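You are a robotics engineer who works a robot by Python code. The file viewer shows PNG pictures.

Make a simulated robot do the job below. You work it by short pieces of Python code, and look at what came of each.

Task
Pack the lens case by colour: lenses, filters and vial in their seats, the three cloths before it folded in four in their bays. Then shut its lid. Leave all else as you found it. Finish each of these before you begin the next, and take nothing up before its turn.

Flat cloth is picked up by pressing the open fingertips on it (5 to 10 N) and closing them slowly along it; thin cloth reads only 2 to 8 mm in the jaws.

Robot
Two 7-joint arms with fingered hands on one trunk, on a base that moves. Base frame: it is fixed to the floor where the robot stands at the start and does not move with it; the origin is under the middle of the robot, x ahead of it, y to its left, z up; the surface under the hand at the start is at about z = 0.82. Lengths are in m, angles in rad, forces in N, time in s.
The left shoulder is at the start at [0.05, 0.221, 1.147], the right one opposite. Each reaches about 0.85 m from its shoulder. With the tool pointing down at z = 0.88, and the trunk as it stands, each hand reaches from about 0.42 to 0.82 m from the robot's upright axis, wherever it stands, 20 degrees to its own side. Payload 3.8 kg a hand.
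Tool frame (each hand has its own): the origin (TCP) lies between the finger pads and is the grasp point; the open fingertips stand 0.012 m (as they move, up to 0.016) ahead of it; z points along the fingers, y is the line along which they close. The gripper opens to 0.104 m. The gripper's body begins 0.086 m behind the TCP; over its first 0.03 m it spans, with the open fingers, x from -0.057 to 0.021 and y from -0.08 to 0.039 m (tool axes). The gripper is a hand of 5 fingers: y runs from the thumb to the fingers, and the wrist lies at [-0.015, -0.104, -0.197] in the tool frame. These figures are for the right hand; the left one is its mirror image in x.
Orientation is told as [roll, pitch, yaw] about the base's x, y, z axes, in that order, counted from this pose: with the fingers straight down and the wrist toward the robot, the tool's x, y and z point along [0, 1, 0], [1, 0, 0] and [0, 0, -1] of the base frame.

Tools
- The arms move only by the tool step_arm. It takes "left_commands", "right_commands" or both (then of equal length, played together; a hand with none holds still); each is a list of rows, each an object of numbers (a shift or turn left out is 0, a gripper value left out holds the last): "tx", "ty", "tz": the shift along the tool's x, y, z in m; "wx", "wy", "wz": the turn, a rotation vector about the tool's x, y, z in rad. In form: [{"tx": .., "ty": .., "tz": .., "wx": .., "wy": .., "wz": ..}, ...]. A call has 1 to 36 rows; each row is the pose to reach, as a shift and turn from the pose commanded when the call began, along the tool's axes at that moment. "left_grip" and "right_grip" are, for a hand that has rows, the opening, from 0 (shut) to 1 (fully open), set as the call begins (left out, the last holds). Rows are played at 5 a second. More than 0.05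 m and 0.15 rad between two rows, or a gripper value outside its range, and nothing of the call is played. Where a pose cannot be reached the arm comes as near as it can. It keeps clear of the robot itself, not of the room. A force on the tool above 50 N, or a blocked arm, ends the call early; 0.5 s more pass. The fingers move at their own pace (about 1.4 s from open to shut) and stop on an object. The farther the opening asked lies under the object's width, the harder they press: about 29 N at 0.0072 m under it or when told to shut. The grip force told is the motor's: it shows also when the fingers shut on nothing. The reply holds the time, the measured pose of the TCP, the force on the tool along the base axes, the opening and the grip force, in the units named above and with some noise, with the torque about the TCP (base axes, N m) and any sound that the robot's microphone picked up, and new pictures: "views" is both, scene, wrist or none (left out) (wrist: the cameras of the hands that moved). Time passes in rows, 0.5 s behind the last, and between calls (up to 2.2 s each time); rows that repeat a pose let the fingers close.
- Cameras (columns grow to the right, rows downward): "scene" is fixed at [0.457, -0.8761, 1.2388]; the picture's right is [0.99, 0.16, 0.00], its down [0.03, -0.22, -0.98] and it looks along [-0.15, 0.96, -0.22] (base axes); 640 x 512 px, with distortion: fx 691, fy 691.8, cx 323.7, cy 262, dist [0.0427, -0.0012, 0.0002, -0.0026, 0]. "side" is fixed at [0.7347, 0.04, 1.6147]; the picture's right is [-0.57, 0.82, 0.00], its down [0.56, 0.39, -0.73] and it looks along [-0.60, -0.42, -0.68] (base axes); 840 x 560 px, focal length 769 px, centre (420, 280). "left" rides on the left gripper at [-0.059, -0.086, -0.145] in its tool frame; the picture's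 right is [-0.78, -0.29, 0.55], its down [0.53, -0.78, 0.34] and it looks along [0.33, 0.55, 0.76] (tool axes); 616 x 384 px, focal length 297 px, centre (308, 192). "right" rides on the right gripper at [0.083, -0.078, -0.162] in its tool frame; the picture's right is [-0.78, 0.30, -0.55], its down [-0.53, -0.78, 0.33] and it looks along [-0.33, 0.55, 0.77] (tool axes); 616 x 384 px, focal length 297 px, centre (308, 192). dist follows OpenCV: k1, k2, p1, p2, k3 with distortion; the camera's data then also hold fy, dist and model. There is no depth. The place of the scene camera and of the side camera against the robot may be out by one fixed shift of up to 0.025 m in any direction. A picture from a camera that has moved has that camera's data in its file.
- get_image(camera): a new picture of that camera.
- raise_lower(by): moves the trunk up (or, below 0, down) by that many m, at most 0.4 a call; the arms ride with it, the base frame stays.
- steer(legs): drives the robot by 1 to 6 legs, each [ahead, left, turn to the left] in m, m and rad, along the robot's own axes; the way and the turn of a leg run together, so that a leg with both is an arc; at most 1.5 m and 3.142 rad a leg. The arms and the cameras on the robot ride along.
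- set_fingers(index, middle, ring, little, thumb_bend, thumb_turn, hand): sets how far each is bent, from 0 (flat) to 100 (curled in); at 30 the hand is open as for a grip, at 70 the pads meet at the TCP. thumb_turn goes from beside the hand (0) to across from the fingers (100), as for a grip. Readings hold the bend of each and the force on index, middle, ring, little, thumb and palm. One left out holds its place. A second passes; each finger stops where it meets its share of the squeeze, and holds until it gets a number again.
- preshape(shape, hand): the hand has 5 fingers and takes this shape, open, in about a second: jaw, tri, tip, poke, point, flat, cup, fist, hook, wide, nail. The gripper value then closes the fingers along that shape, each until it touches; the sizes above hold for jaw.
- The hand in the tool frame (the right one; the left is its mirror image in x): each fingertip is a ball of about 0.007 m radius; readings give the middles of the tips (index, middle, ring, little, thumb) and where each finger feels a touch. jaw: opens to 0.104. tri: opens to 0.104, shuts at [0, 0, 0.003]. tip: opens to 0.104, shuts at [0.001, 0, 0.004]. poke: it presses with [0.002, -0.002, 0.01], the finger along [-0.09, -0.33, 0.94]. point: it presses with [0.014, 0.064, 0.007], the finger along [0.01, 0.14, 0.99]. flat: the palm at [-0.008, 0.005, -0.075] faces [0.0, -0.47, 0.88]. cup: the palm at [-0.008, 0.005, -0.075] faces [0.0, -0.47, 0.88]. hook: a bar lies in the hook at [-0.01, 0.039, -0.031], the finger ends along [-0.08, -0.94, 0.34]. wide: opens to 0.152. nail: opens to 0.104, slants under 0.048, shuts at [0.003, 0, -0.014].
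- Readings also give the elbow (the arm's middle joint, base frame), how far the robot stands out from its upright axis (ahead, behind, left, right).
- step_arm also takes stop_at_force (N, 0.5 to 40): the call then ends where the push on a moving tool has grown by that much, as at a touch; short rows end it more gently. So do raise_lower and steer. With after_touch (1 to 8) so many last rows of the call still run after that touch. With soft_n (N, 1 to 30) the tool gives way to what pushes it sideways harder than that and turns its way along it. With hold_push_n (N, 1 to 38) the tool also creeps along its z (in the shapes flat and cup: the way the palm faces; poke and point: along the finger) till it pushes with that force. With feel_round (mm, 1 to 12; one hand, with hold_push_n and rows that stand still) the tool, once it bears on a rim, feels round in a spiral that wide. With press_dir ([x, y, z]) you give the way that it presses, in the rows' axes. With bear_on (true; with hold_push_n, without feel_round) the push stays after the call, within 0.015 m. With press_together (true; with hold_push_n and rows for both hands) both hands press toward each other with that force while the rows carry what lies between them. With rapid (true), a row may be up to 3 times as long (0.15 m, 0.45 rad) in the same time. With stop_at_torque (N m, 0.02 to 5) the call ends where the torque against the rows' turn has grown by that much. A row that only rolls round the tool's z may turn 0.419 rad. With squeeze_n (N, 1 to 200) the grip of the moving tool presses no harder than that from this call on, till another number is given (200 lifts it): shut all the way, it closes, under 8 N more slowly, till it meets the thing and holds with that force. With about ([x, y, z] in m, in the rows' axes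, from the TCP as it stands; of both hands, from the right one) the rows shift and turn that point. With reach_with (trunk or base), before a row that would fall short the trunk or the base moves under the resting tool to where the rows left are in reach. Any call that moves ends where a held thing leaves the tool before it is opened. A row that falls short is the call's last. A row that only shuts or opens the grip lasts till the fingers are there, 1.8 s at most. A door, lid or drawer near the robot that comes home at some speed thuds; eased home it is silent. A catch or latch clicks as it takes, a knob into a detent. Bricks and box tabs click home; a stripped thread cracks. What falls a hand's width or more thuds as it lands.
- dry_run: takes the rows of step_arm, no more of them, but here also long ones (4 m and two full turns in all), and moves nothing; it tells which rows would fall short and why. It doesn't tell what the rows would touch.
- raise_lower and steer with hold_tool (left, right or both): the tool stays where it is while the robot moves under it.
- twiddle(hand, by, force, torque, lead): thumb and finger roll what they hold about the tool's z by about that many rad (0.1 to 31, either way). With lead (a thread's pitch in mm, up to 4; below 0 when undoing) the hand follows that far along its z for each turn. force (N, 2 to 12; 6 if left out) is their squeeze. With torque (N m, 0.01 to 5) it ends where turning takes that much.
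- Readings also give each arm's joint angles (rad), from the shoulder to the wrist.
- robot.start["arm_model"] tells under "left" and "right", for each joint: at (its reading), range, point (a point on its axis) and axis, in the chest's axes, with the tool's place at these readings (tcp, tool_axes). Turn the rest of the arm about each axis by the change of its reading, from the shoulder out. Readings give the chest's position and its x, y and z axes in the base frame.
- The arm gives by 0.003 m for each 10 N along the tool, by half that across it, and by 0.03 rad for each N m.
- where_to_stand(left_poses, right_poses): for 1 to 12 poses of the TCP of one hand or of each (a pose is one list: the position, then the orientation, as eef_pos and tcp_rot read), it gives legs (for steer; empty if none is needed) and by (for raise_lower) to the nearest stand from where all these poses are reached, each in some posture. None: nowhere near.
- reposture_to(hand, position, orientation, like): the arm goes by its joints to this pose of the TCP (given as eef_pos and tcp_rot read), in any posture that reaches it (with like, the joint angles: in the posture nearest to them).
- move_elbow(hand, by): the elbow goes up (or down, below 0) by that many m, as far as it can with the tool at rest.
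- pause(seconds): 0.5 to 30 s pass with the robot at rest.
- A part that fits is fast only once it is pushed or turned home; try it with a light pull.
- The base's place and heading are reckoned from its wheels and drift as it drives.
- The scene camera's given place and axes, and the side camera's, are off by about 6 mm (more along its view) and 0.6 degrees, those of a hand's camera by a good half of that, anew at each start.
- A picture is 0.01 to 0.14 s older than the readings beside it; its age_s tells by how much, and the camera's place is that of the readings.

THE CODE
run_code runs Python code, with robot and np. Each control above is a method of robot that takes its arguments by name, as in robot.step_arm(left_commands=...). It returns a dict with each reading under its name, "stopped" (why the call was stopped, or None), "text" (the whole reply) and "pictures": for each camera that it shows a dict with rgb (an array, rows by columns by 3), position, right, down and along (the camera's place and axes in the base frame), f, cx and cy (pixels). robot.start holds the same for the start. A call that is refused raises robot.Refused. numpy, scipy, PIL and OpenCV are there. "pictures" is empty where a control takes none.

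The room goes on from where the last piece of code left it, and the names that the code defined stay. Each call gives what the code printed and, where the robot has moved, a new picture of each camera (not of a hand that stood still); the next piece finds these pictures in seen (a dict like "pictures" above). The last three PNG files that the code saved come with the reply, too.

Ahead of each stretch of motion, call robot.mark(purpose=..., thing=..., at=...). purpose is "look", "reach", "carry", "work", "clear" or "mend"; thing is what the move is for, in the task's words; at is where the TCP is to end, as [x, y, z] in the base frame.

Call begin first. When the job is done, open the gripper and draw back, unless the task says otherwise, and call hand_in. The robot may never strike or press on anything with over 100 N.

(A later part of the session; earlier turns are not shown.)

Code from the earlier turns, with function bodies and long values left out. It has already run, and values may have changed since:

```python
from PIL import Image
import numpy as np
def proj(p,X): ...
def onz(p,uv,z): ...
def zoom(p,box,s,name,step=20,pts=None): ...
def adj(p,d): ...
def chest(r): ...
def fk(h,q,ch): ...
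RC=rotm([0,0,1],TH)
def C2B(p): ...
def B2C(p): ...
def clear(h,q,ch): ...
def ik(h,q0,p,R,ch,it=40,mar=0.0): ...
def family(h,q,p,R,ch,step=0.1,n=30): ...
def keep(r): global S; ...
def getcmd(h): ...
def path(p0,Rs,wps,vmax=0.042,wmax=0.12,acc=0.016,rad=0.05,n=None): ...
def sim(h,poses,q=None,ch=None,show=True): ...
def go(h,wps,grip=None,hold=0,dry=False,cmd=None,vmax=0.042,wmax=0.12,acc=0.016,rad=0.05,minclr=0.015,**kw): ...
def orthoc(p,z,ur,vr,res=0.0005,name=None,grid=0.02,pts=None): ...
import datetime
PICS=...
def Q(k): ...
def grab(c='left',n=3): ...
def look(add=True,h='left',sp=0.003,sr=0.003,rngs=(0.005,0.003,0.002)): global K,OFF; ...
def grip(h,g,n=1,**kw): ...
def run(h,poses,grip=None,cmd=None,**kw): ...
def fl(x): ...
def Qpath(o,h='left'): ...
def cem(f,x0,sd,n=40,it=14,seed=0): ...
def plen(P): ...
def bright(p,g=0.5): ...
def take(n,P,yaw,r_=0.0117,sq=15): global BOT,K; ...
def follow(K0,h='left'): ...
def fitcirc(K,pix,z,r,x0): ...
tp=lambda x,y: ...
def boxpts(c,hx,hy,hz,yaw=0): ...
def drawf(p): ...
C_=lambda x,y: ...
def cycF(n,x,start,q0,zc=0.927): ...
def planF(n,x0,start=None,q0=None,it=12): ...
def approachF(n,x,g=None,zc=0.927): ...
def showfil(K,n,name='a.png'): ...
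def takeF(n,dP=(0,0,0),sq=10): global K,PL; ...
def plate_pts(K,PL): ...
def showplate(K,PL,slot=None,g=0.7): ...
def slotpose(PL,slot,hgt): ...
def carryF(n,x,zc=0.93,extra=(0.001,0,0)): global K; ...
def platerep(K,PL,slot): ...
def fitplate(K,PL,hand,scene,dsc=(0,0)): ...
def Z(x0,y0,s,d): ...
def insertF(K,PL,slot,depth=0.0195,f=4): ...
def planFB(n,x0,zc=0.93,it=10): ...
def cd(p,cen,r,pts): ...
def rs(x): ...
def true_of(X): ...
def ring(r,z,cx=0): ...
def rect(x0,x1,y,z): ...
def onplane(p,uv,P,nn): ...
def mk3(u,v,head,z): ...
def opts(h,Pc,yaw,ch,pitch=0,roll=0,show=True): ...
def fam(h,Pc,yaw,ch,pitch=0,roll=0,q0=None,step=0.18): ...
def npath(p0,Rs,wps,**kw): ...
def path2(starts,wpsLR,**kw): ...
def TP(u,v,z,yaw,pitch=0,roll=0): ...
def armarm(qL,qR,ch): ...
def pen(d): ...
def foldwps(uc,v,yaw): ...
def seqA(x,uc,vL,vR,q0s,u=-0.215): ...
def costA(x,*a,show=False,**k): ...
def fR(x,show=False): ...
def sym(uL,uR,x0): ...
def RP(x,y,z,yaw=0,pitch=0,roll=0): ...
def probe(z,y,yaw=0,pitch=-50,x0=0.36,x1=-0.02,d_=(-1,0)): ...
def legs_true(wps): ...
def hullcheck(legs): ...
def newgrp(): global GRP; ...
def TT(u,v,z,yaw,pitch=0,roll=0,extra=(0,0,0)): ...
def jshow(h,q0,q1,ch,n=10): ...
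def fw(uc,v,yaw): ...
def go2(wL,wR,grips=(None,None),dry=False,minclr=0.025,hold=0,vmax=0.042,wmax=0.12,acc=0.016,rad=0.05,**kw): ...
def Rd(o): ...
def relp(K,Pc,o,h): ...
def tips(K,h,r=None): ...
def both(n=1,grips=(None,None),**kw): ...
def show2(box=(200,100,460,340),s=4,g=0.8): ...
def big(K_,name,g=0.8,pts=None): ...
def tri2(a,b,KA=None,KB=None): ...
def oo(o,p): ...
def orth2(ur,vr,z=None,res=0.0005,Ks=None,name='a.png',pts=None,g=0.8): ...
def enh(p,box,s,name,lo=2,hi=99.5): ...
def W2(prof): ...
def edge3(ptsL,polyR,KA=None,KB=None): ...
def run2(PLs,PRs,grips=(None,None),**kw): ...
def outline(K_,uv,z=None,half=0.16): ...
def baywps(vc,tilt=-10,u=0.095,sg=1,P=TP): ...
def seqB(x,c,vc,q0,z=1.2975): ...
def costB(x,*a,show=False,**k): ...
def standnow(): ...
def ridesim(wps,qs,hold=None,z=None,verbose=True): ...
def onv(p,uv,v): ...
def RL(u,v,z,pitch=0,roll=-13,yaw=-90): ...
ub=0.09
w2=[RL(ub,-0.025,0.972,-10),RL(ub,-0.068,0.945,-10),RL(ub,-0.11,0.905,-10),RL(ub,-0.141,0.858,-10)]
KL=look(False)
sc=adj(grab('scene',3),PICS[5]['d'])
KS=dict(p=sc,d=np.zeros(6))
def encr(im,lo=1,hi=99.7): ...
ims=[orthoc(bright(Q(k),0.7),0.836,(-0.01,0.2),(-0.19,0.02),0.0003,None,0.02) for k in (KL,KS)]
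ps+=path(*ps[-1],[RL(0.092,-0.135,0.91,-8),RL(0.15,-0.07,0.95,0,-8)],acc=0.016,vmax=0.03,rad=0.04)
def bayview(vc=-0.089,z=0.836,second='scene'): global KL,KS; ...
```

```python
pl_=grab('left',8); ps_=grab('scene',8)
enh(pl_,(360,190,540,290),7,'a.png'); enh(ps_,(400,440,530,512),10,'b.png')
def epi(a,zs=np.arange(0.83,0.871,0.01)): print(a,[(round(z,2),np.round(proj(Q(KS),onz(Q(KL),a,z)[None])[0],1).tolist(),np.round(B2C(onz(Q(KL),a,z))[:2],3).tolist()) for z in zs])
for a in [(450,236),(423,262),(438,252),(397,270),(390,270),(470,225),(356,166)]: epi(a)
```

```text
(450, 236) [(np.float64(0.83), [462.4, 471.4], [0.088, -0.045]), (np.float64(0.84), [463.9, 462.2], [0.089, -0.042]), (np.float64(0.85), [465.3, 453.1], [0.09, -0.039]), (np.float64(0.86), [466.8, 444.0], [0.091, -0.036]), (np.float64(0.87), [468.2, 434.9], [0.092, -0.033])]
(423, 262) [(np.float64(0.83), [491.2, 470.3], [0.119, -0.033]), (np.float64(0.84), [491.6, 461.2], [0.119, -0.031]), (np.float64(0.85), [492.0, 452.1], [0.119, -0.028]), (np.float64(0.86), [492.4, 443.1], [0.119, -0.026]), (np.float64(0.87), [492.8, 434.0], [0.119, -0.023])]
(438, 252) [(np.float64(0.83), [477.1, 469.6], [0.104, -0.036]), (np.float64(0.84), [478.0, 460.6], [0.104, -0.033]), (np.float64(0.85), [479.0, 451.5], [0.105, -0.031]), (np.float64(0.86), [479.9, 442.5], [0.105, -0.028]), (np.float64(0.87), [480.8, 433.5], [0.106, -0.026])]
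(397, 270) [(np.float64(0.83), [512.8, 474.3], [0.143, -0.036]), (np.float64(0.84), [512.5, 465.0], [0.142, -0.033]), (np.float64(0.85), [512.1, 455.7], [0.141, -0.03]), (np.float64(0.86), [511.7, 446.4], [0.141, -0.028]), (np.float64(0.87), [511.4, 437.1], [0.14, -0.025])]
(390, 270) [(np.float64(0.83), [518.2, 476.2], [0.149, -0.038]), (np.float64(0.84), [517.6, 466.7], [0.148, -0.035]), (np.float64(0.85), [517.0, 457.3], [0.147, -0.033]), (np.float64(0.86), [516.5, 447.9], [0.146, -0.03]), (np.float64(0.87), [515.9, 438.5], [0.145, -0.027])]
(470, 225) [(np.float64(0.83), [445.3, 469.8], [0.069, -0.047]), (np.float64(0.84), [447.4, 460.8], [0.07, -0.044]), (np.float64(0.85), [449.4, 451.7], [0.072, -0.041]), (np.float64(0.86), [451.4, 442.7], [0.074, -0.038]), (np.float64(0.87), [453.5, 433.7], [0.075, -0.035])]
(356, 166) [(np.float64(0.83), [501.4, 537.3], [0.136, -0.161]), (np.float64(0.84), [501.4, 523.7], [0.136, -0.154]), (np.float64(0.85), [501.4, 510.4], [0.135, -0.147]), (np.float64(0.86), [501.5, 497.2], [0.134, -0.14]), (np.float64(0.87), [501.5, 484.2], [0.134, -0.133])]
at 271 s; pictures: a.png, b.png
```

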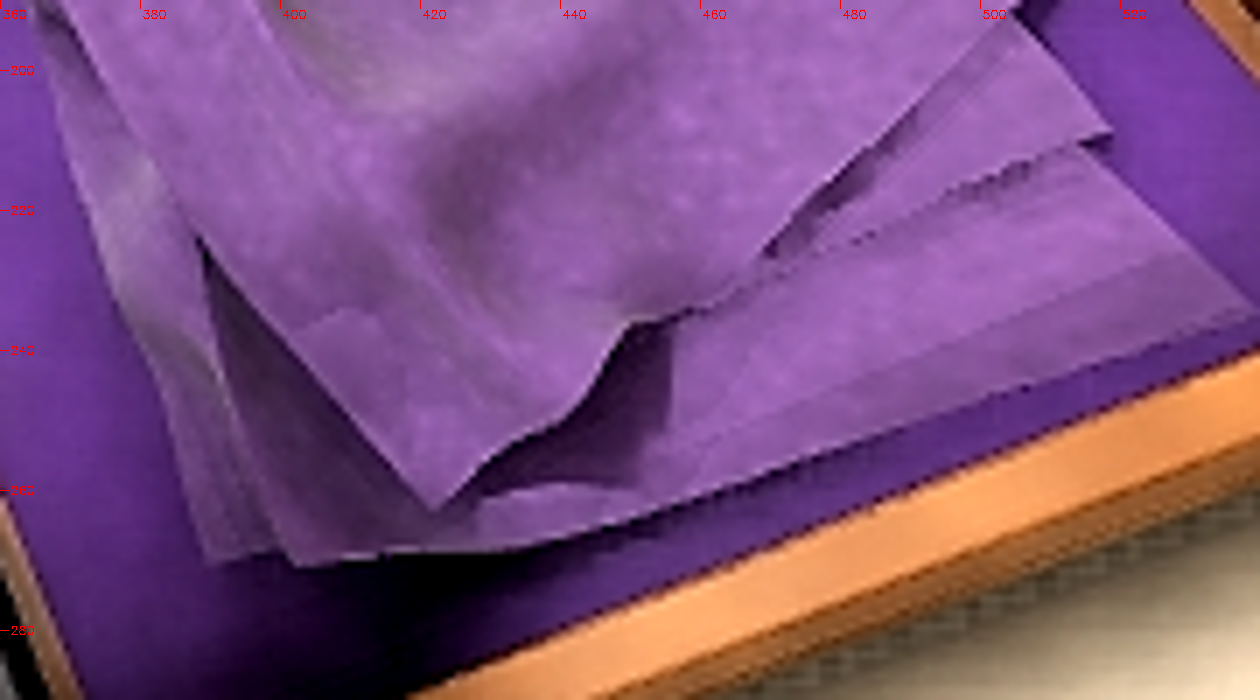

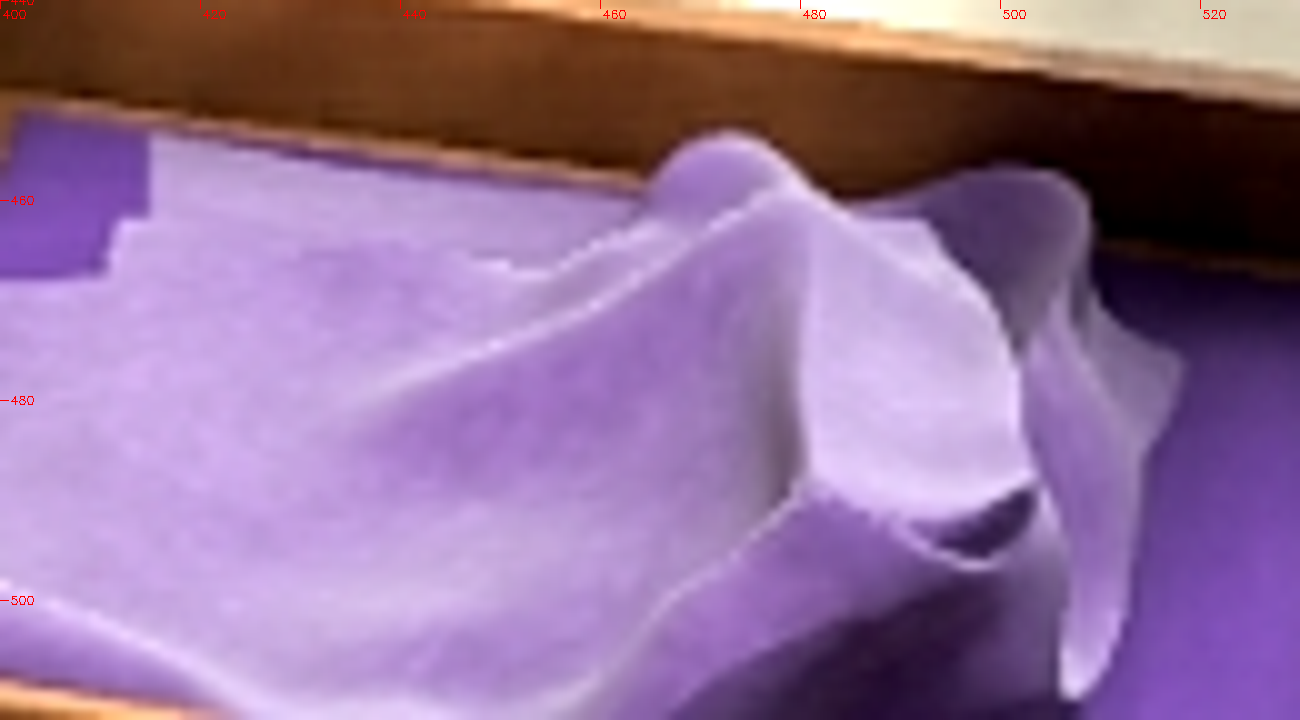

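```python
def tipoff(o,t): return RC.T@Rd(o)@np.array(t)
for O3 in [(-72,24,-3),(-65,24,0),(-80,24,-5)]:
    th=np.array([0.096,-0.034,0.839]); Tc=th-tipoff(O3,[0,-0.028,0.003]); ax=RC.T@Rd(O3)@np.array([0,-0.21,-0.98])
    w=[relp(KL,Tc+ax*0.06,O3,'left'),relp(KL,Tc+ax*0.025,O3,'left')]
    o=go('left',w+[relp(KL,Tc,O3,'left'),relp(KL,Tc+[0.028,0.019,0.012],(O3[0]-10,20,O3[2]),'left')],dry=True,rad=0.02,acc=0.008); print(O3,np.round(Tc,3),np.round(ax,2),{k:round(float(v),2) for k,v in Qpath(o).items()}); print([np.round(k[3][4:],2).tolist() for k in o[::2]])
```

```text
sim: n 12 min clr 0.049 (sph 47) row 7 max err 0.0000 q end [ 1.53  1.59 -2.51  2.07 -1.81 -0.28  2.88] elbow end [0.112 0.344 1.271]
every row is in reach
(-72, 24, -3) [ 0.104 -0.057  0.853] [-0.13  0.58  0.81] {'clr': 1.08, 'q6': 0.22, 'lim': 0.0, 'elb': 6.4, 'dq': 0.3, 'err': 1.49}
[[1.69, -0.45, -0.32], [1.61, -0.16, -0.21], [0.24, -0.1, 0.92], [-1.36, -0.44, 2.36], [-1.38, -0.49, 2.51], [-1.72, -0.3, 2.79]]
sim: n 13 min clr 0.027 (sph 47) row 8 max err 0.0000 q end [ 1.15  1.58 -2.18  2.14 -1.25 -0.41  2.35] elbow end [0.112 0.343 1.271]
every row is in reach
(-65, 24, 0) [ 0.106 -0.056  0.853] [-0.25  0.54  0.81] {'clr': 0.6, 'q6': 0.37, 'lim': 1.32, 'elb': 6.64, 'dq': 0.37, 'err': 1.49}
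[[1.68, -0.46, -0.31], [1.46, -0.19, -0.04], [0.09, -0.19, 1.16], [-0.92, -0.48, 2.01], [-1.05, -0.79, 2.19], [-1.17, -0.51, 2.28], [-1.25, -0.41, 2.35]]
sim: n 12 min clr 0.072 (sph 47) row 3 max err 0.0575 q end [ 1.74  1.71 -2.57  2.08  2.86 -0.21 -1.87] elbow end [0.09  0.366 1.267]
left hand would fall short: row 7, 8, 9, 10, 11, 12 (row 7: joint 3, 5 at its end (1 is at the shoulder); short by 0.028 m and 0.087 rad; another posture of the arm reaches the last pose; with reach_with the robot looks for a place from which the rows are in reach)
(-80, 24, -5) [ 0.1   -0.058  0.853] [-0.02  0.59  0.81] {'clr': 1.61, 'q6': 0.05, 'lim': 0.0, 'elb': 6.43, 'dq': 0.25, 'err': -27.27}
[[1.7, -0.45, -0.33], [1.82, -0.19, -0.45], [2.03, -0.06, -0.9], [2.86, -0.09, -1.92], [2.86, -0.09, -1.85], [2.86, -0.2, -1.87]]
at 271 s; pictures: scene, side
```

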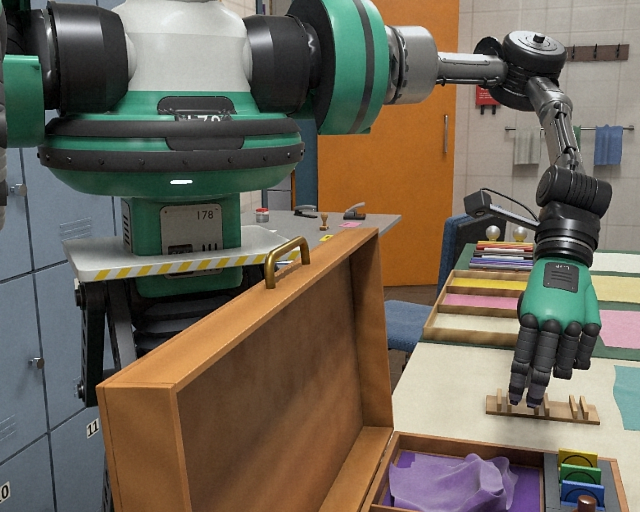

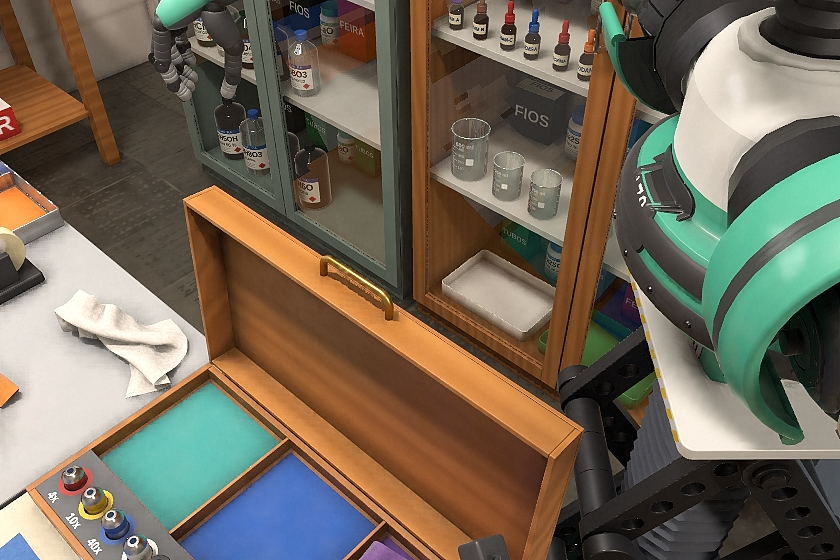

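```python
print(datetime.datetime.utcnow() if hasattr(datetime,'datetime') else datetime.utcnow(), S['t'], S['left_joint angles'], S['left_width'], standnow())
cmL=getcmd('left')
def tugpath(x):
    O3=(x[0],x[1],x[2]); th=np.array([0.096,-0.034,0.839]); Tc=th-tipoff(O3,[0,-0.028,0.003]); ax=RC.T@Rd(O3)@np.array([0,-0.21,-0.98])
    A=path(*cmL,[relp(KL,x[3:6],x[6:9],'left'),relp(KL,Tc+ax*0.04,O3,'left'),relp(KL,Tc,O3,'left')],rad=0.03,acc=0.01)
    B=path(*A[-1],[relp(KL,Tc+[0.028,0.019,0.012],(O3[0]-6,O3[1],O3[2]),'left')],acc=0.005); return A,B,Tc,ax
def ftug(x,show=False):
    A,B,Tc,ax=tugpath(x); o=sim('left',A+B,show=False); d=Qpath(o); d['q6']*=0.45/0.33; d['clr']*=0.045/0.032; d['err']=max(d['err'],-1)
    if show: print(np.round(x,3).tolist(),{k:round(float(v),2) for k,v in d.items()},len(A),np.round(Tc,3),np.round(o[len(A)-1][3],2),np.round(o[len(A)-1][4],2))
    return pen(d)+plen(A)+((x[1]-23)/8)**2*0.5+((x[0]+80)/20)**2*0.5+(x[2]/15)**2*0.5+max(0,0.915-x[5])*100
sol=[]
for x0 in ([-68,22,0,0.15,-0.03,0.94,-50,5,0],[-95,18,-12,0.13,-0.06,0.93,-100,8,-15],[-75,20,5,0.15,-0.06,0.94,-60,0,5]):
    v,x=cem(ftug,x0,[8,3,6,0.02,0.02,0.01,12,8,8],30,9); print('%.2f'%v); ftug(x,True); sol.append(x)
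O3=(-80,22,-5); Tc=np.array([0.096,-0.034,0.839])-tipoff(O3,[0,-0.028,0.003]); p_,R_=relp(KL,Tc,O3,'left')
q_,e=ik('left',[0.2,0.8,-0.5,1.9,0.3,-0.4,0.6],p_,R_,chest(S),80)
for q in family('left',q_,p_,R_,chest(S),0.25,10): print('  clr %.3f(%d)'%clear('left',q,chest(S)),np.round(q,2),np.round(B2C(fk('left',q,chest(S))[2][3]),2))
```

```text
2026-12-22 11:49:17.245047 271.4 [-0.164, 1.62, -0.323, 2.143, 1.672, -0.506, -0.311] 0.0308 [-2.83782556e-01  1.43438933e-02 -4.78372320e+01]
1.97
[-71.885, 23.198, 1.58, 0.181, 0.011, 0.948, -59.227, -7.11, 7.316] {'clr': 0.97, 'q6': 1.01, 'lim': 2.15, 'elb': 6.56, 'dq': 0.8, 'err': 1.49} 14 [ 0.104 -0.057  0.853] [ 0.36  1.46 -1.48  2.17 -1.11 -0.61  2.14] [0.12 0.33 1.24]
0.40
[-87.666, 23.418, -5.382, 0.138, -0.076, 0.918, -112.09, 2.774, -23.709] {'clr': 2.3, 'q6': 1.01, 'lim': 1.02, 'elb': 5.68, 'dq': 1.0, 'err': 1.5} 13 [ 0.097 -0.058  0.853] [-0.74  0.98  0.    2.02  2.07 -0.33 -1.41] [0.01 0.38 1.16]
3.22
[-83.426, 22.046, 7.772, 0.182, -0.024, 0.938, -62.614, -4.992, 0.702] {'clr': 1.05, 'q6': 1.09, 'lim': 2.09, 'elb': 6.52, 'dq': 0.7, 'err': 1.49} 13 [ 0.098 -0.059  0.852] [ 0.3   1.47 -1.39  2.16 -1.19 -0.5   2.05] [0.12 0.33 1.24]
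  clr 0.055(47) [-0.19  1.46 -0.83  2.08  1.54  0.3  -0.52] [0.11 0.34 1.24]
  clr 0.055(47) [-0.35  1.44 -0.65  2.08  1.51  0.27 -0.51] [0.1  0.35 1.24]
  clr 0.055(47) [-0.51  1.41 -0.47  2.08  1.48  0.24 -0.5 ] [0.09 0.35 1.23]
  clr 0.055(47) [-0.64  1.35 -0.32  2.08  1.4   0.18 -0.46] [0.08 0.36 1.22]
  clr 0.055(47) [-0.71  1.29 -0.22  2.08  1.27  0.12 -0.37] [0.07 0.37 1.21]
  clr 0.055(47) [-0.74  1.24 -0.17  2.08  1.09  0.08 -0.22] [0.06 0.37 1.2 ]
  clr 0.055(47) [-0.75  1.22 -0.15  2.08  0.91  0.07 -0.06] [0.05 0.38 1.2 ]
  clr 0.055(47) [-0.75  1.2  -0.13  2.08  0.73  0.05  0.12] [0.05 0.38 1.2 ]
  clr 0.055(47) [-0.76  1.19 -0.13  2.08  0.55  0.05  0.29] [0.05 0.38 1.2 ]
  clr 0.055(47) [-0.76  1.18 -0.12  2.08  0.37  0.04  0.46] [0.05 0.38 1.19]
  clr 0.055(47) [-0.76  1.17 -0.11  2.08  0.19  0.04  0.64] [0.04 0.38 1.19]
  clr 0.055(47) [-0.77  1.16 -0.11  2.08  0.01  0.04  0.81] [0.04 0.38 1.19]
  clr 0.055(47) [-0.77  1.15 -0.1   2.08 -0.17  0.04  0.98] [0.04 0.38 1.19]
  clr 0.055(47) [-0.77  1.15 -0.09  2.08 -0.35  0.04  1.16] [0.04 0.38 1.19]
  clr 0.055(47) [-0.77  1.14 -0.09  2.08 -0.53  0.05  1.33] [0.04 0.38 1.19]
  clr 0.055(47) [-0.78  1.12 -0.08  2.08 -0.71  0.05  1.5 ] [0.03 0.38 1.19]
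  clr 0.055(47) [-0.78  1.11 -0.07  2.08 -0.89  0.06  1.67] [0.03 0.38 1.18]
  clr 0.055(47) [-0.78  1.08 -0.05  2.08 -1.07  0.08  1.84] [0.02 0.39 1.18]
  clr 0.055(47) [-0.79  1.04 -0.03  2.08 -1.26  0.12  2.  ] [0.01 0.39 1.17]
  clr 0.055(47) [-0.79  0.96  0.01  2.08 -1.42  0.19  2.11] [-0.    0.39  1.16]
  clr 0.055(47) [-0.78  0.82  0.07  2.08 -1.55  0.31  2.15] [-0.03  0.39  1.14]
at 271 s; pictures: scene, side
```

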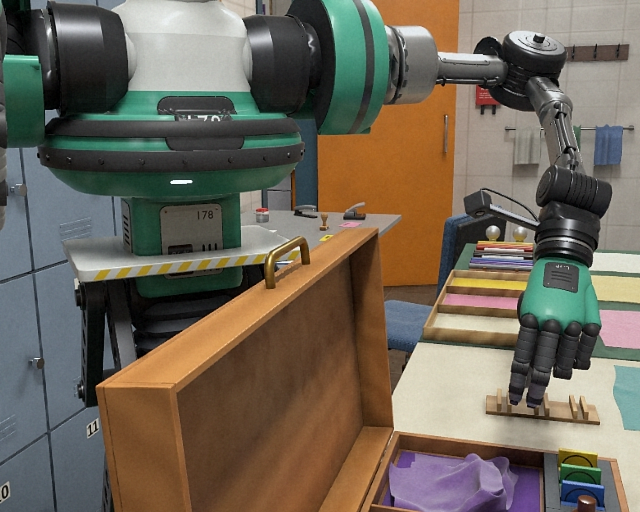

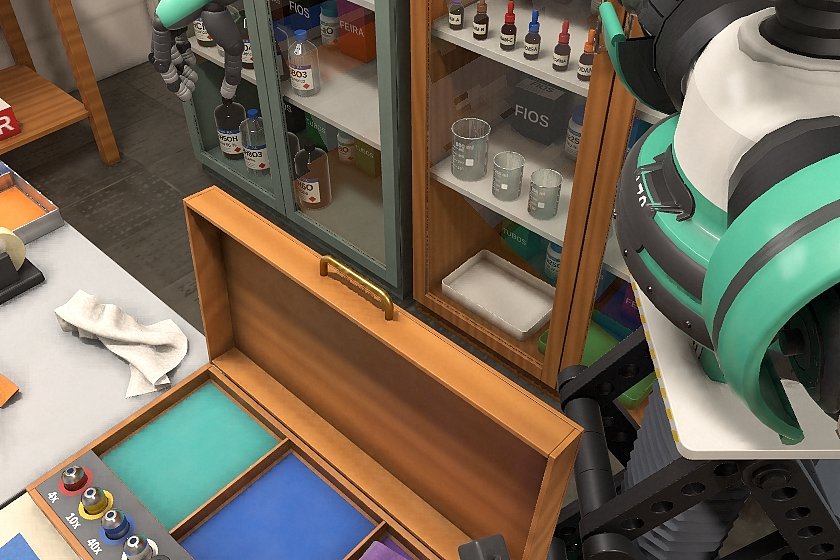

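```python
for O3 in [(-92,22,-10),(-96,22,-8),(-96,22,-12),(-100,22,-8),(-90,20,-14)]:
    x=np.array(list(O3)+[0.122,-0.05,0.925,O3[0]-3,8,O3[2]-4]); print('%.2f'%ftug(x,True))
```

```text
[-92.0, 22.0, -10.0, 0.122, -0.05, 0.925, -95.0, 8.0, -14.0] {'clr': 2.74, 'q6': 0.68, 'lim': 0.0, 'elb': 6.12, 'dq': 0.23, 'err': -1.0} 9 [ 0.096 -0.059  0.852] [ 1.72  1.63 -2.57  2.1   2.86 -0.22 -1.82] [0.11 0.35 1.27]
126.69
[-96.0, 22.0, -8.0, 0.122, -0.05, 0.925, -99.0, 8.0, -12.0] {'clr': 2.6, 'q6': 0.75, 'lim': 0.0, 'elb': 6.08, 'dq': 0.17, 'err': -1.0} 9 [ 0.094 -0.059  0.852] [ 1.72  1.61 -2.57  2.09  2.86 -0.25 -1.86] [0.11 0.35 1.27]
127.91
[-96.0, 22.0, -12.0, 0.122, -0.05, 0.925, -99.0, 8.0, -16.0] {'clr': 2.63, 'q6': 1.3, 'lim': 0.05, 'elb': 5.5, 'dq': 0.38, 'err': 1.49} 9 [ 0.094 -0.059  0.852] [-0.39  1.3  -0.42  1.9   2.68 -0.43 -1.78] [0.09 0.35 1.2 ]
31.05
[-100.0, 22.0, -8.0, 0.122, -0.05, 0.925, -103.0, 8.0, -12.0] {'clr': 2.45, 'q6': 1.26, 'lim': 0.26, 'elb': 5.58, 'dq': 0.33, 'err': 1.49} 9 [ 0.092 -0.059  0.852] [-0.4   1.31 -0.41  1.92  2.66 -0.42 -1.83] [0.09 0.35 1.21]
24.79
[-90.0, 20.0, -14.0, 0.122, -0.05, 0.925, -93.0, 8.0, -18.0] {'clr': 2.69, 'q6': 1.02, 'lim': 0.04, 'elb': 5.62, 'dq': 0.31, 'err': 1.49} 9 [ 0.097 -0.059  0.851] [-0.41  1.33 -0.42  1.93  2.73 -0.34 -1.75] [0.09 0.35 1.21]
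33.76
at 271 s; pictures: none, as the robot has not moved
```

```python
x=sol[1]; O3=(-89,23,-6); th=np.array([0.096,-0.034,0.839]); Tc=th-tipoff(O3,[0,-0.028,0.003]); ax=RC.T@Rd(O3)@np.array([0,-0.21,-0.98])
w=[relp(KL,x[3:6],x[6:9],'left'),relp(KL,Tc+ax*0.045,O3,'left'),relp(KL,Tc+ax*0.024,O3,'left')]
o=go('left',w,dry=True,rad=0.03,acc=0.01); d=Qpath(o); print({k:round(float(v),2) for k,v in d.items()}); assert d['lim']>0.7 and d['q6']>0.6
robot.mark(purpose='mend',thing='purple cloth',at=fl(relp(KL,Tc,O3,'left')[0]))
r=go('left',w,rad=0.03,acc=0.01,grip=0.39,minclr=0.03)
KL=look(False); KS=dict(p=adj(grab('scene',3),PICS[5]['d']),d=np.zeros(6)); T=tips(KL,'left'); print(np.round(T,4))
pts=np.array([T[4],T[0],T[1],th,[0.095,-0.038,0.85]])
c=proj(Q(KL),C2B(th)[None])[0].astype(int); zoom(bright(Q(KL),0.7),(c[0]-110,c[1]-100,c[0]+110,c[1]+80),5,'a.png',20,proj(Q(KL),C2B(pts)))
zoom(bright(Q(KS),0.7),(400,390,540,512),8,'b.png',20,proj(Q(KS),C2B(pts)))
```

```text
sim: n 12 min clr 0.090 (sph 47) row 0 max err 0.0000 q end [-0.85  1.01  0.14  2.07  2.1  -0.39 -1.4 ] elbow end [0.005 0.394 1.175]
every row is in reach
{'clr': 2.0, 'q6': 0.86, 'lim': 0.89, 'elb': 5.64, 'dq': 0.98, 'err': 1.5}
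t 274.0 stop None | uvz [ 0.0981 -0.0371  0.8733] rot [-0.108, -0.403, -1.67] F [0.3, 0.2, 0.0] w 0.0388 g 0.0
   q [-0.833, 0.941, 0.154, 2.061, 2.011, -0.445, -1.344] elbow [-0.009  0.395  1.164] lid clr 0.091(43) chest [0.1146, 0.0061, 1.2966]
   sim q [-0.855  1.007  0.139  2.067  2.103 -0.386 -1.401] rows 12
pnp n 24 med res 0.09 px d [ 0.8 -3.4  1.4 -4.8 11.3 -7. ] sd [0.7 0.5 0.6 2.3 3.  1.6]
true tcp [ 0.0983 -0.0448  0.8715] true-told [ 0.2 -7.7 -1.8] tool z in case [-0.1025 -0.3941 -0.9133]
[[ 0.0889 -0.0709  0.8792]
 [ 0.107  -0.0719  0.8779]
 [ 0.1285 -0.0174  0.9162]
 [ 0.1409 -0.0135  0.9208]
 [ 0.0979 -0.0207  0.8581]]
at 274 s; pictures: scene, left, side, a.png, b.png
```

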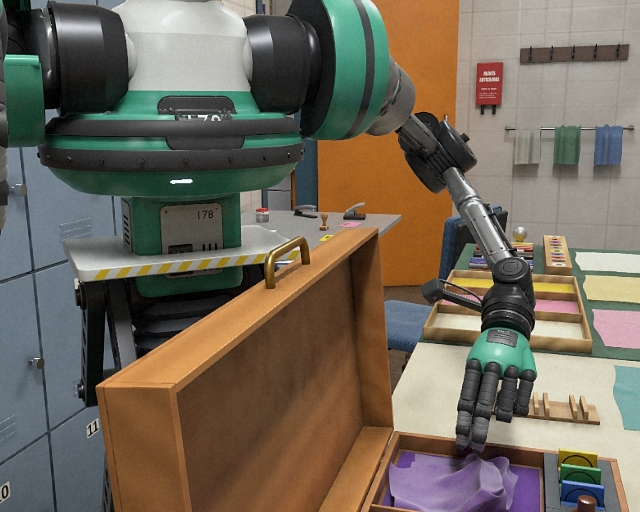

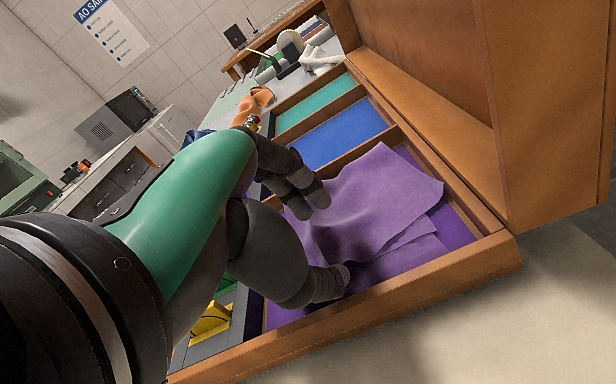

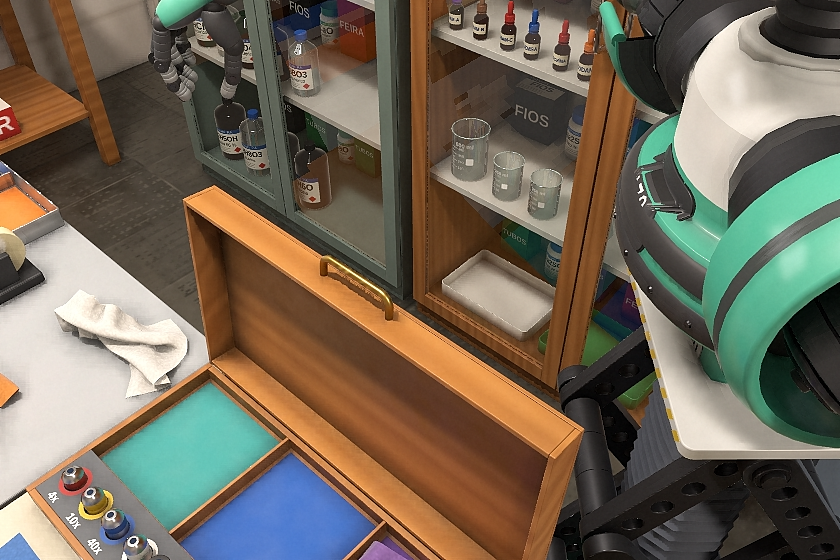

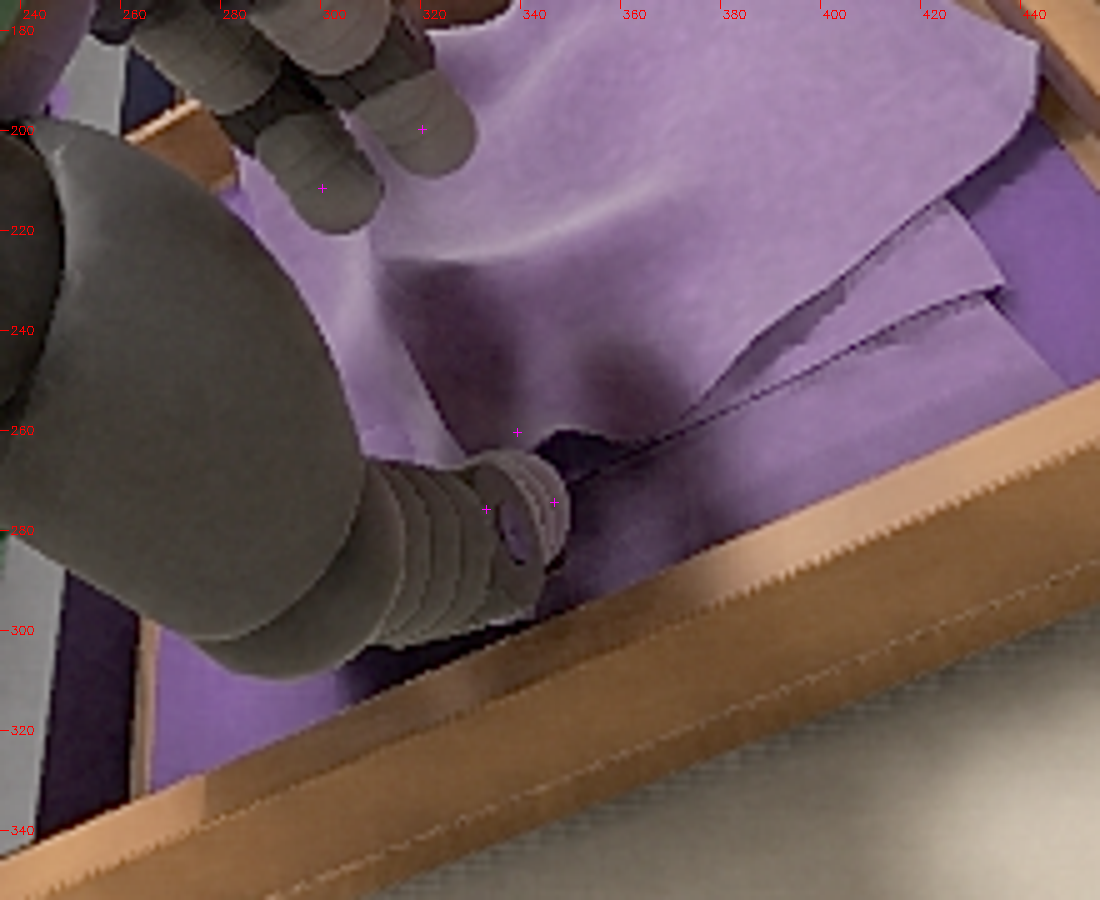

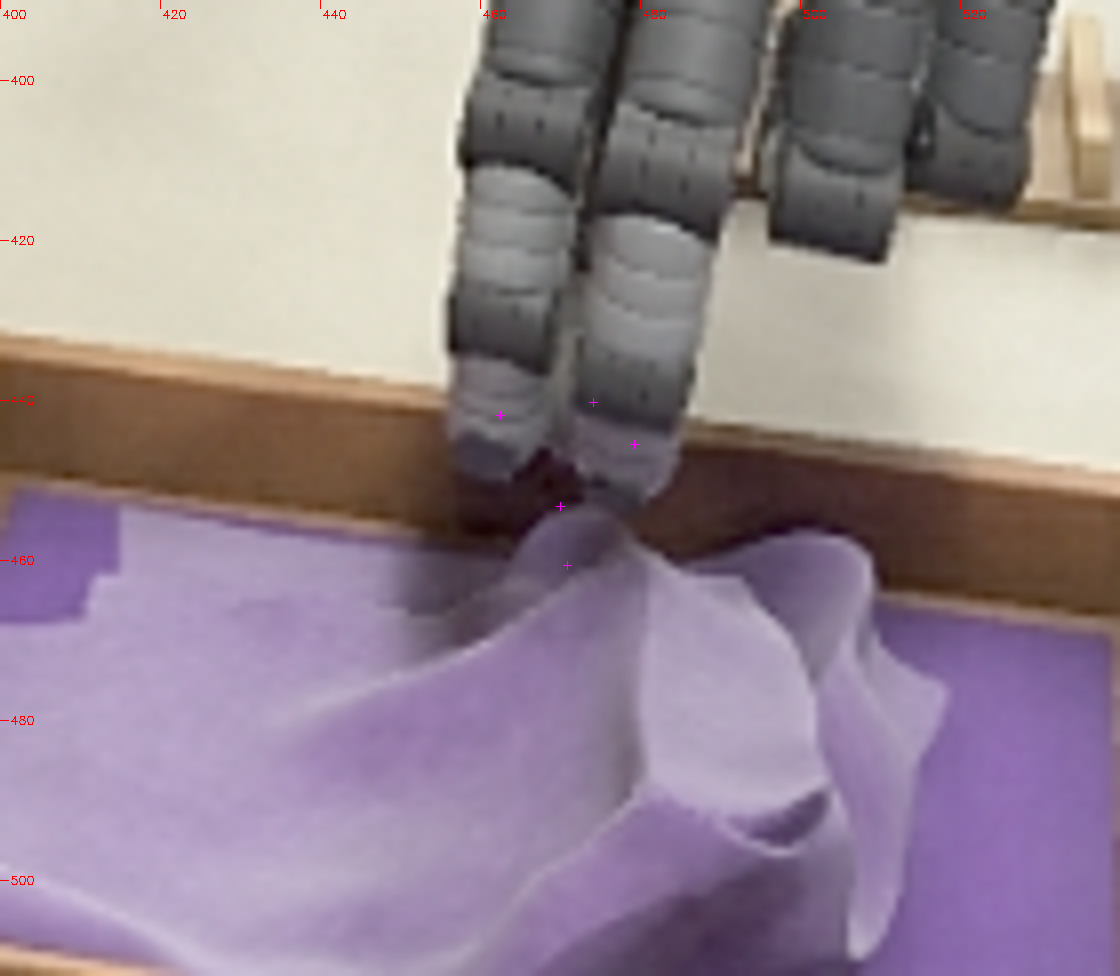

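```python
for P_ in [[0.088,-0.045,0.83],[0.089,-0.042,0.84],[0.09,-0.039,0.85],[0.104,-0.036,0.83],[0.104,-0.033,0.84],[0.105,-0.031,0.85]]: print(P_,np.round(proj(Q(KL),C2B(P_)[None])[0],1))
for a in [(349,260),(343,263),(366,262),(355,268)]: epi(a,np.arange(0.83,0.851,0.005))
enh(grab('left',8),(290,210,420,300),9,'a.png',1,97)
```

```text
[0.088, -0.045, 0.83] [359.6 264.9]
[0.089, -0.042, 0.84] [352.8 260.8]
[0.09, -0.039, 0.85] [345.6 256.4]
[0.104, -0.036, 0.83] [342.4 283.5]
[0.104, -0.033, 0.84] [336.2 279.4]
[0.105, -0.031, 0.85] [328.  274.4]
(349, 260) [(np.float64(0.83), [468.2, 476.1], [0.095, -0.054]), (np.float64(0.84), [467.2, 469.7], [0.093, -0.049]), (np.float64(0.84), [466.2, 463.5], [0.092, -0.044]), (np.float64(0.84), [465.2, 457.3], [0.09, -0.039]), (np.float64(0.85), [464.2, 451.1], [0.088, -0.035])]
(343, 263) [(np.float64(0.83), [473.0, 476.7], [0.1, -0.053]), (np.float64(0.84), [471.8, 470.3], [0.098, -0.049]), (np.float64(0.84), [470.6, 464.0], [0.097, -0.044]), (np.float64(0.84), [469.5, 457.8], [0.095, -0.039]), (np.float64(0.85), [468.3, 451.6], [0.093, -0.035])]
(366, 262) [(np.float64(0.83), [458.0, 470.7], [0.083, -0.045]), (np.float64(0.84), [457.4, 464.7], [0.081, -0.04]), (np.float64(0.84), [456.7, 458.7], [0.08, -0.036]), (np.float64(0.84), [456.1, 452.7], [0.079, -0.031]), (np.float64(0.85), [455.5, 446.9], [0.077, -0.027])]
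(355, 268) [(np.float64(0.83), [466.2, 471.5], [0.092, -0.044]), (np.float64(0.84), [465.3, 465.4], [0.09, -0.04]), (np.float64(0.84), [464.4, 459.4], [0.089, -0.035]), (np.float64(0.84), [463.5, 453.4], [0.087, -0.031]), (np.float64(0.85), [462.6, 447.5], [0.085, -0.026])]
at 274 s; pictures: a.png
```

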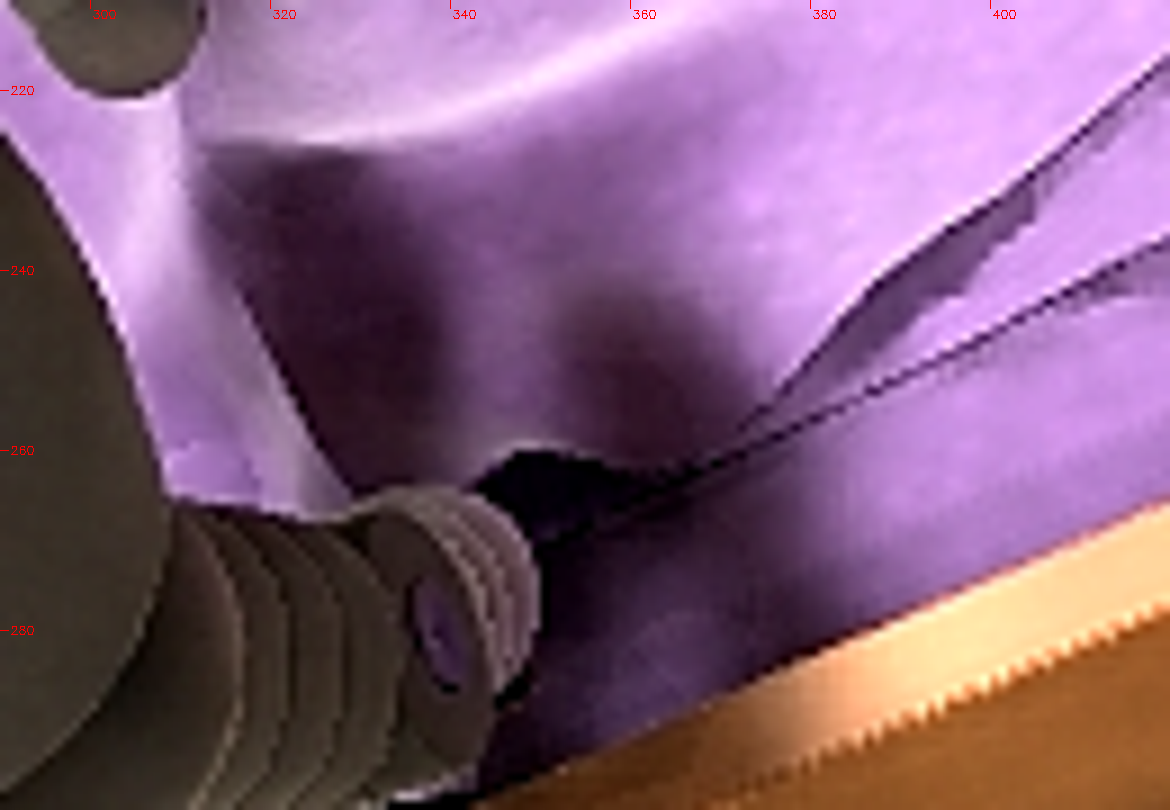

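```python
KL0=KL; th=np.array([0.096,-0.035,0.8392]); Tc=th-tipoff(O3,S['left_fingertips'][4])
r=go('left',[relp(KL,Tc+ax*0.008+[0,0.001,0],O3,'left'),relp(KL,Tc,O3,'left')],acc=0.004,rad=0.005,stop_at_force=4); KL=follow(KL0); print(np.round(tips(KL,'left')[[0,1,4]],4),r['left_finger forces']); Ka=KL
r=grip('left',0,1,squeeze_n=15); KL=follow(KL0); print(np.round(tips(KL,'left')[[0,1,4]],4))
zoom(bright(Q(Ka),0.7),(230,150,470,340),5,'a.png',20); zoom(bright(Q(KL),0.7),(230,150,470,340),5,'b.png',20); zoom(bright(grab('scene',3),0.7),(380,400,540,512),7,'c.png',20)
```

```text
t 275.7 stop None | uvz [ 0.0963 -0.0514  0.8549] rot [-0.105, -0.4, -1.667] F [-0.3, 0.1, 0.7] w 0.0388 g 0.1
   q [-0.721, 0.949, 0.021, 2.009, 1.993, -0.398, -1.344] elbow [1.000e-03 3.830e-01 1.151e+00] lid clr 0.076(47) chest [0.1142, 0.0064, 1.2961]
   sim q [-0.716  0.941  0.021  2.006  1.976 -0.405 -1.333] rows 5
[[ 0.087  -0.0855  0.8608]
 [ 0.1051 -0.0863  0.8596]
 [ 0.0959 -0.0351  0.8399]] [0.1, 0.0, 0.0, 0.1, 0.0, 0.1]
t 276.4 stop None | uvz [ 0.0966 -0.0513  0.8545] rot [-0.105, -0.401, -1.667] F [-0.4, 0.0, 0.0] w 0.0234 g 0.1
   q [-0.719, 0.948, 0.021, 2.007, 1.993, -0.4, -1.346] elbow [1.000e-03 3.830e-01 1.151e+00] lid clr 0.076(47) chest [0.1144, 0.0063, 1.2961]
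   tips [[-0.0088, 0.0177, 0.0042], [0.009, 0.0174, 0.0046], [0.0248, -0.0071, -0.0548], [0.0366, -0.0087, -0.0618], [0.0003, -0.0215, 0.0027]] ff [0.1, 0.0, 0.1, 0.0, 0.0, 0.0]
[[ 0.0877 -0.0768  0.8568]
 [ 0.1053 -0.0771  0.8546]
 [ 0.0963 -0.0404  0.8418]]
at 278 s; pictures: scene, left, side, a.png, b.png, c.png
```

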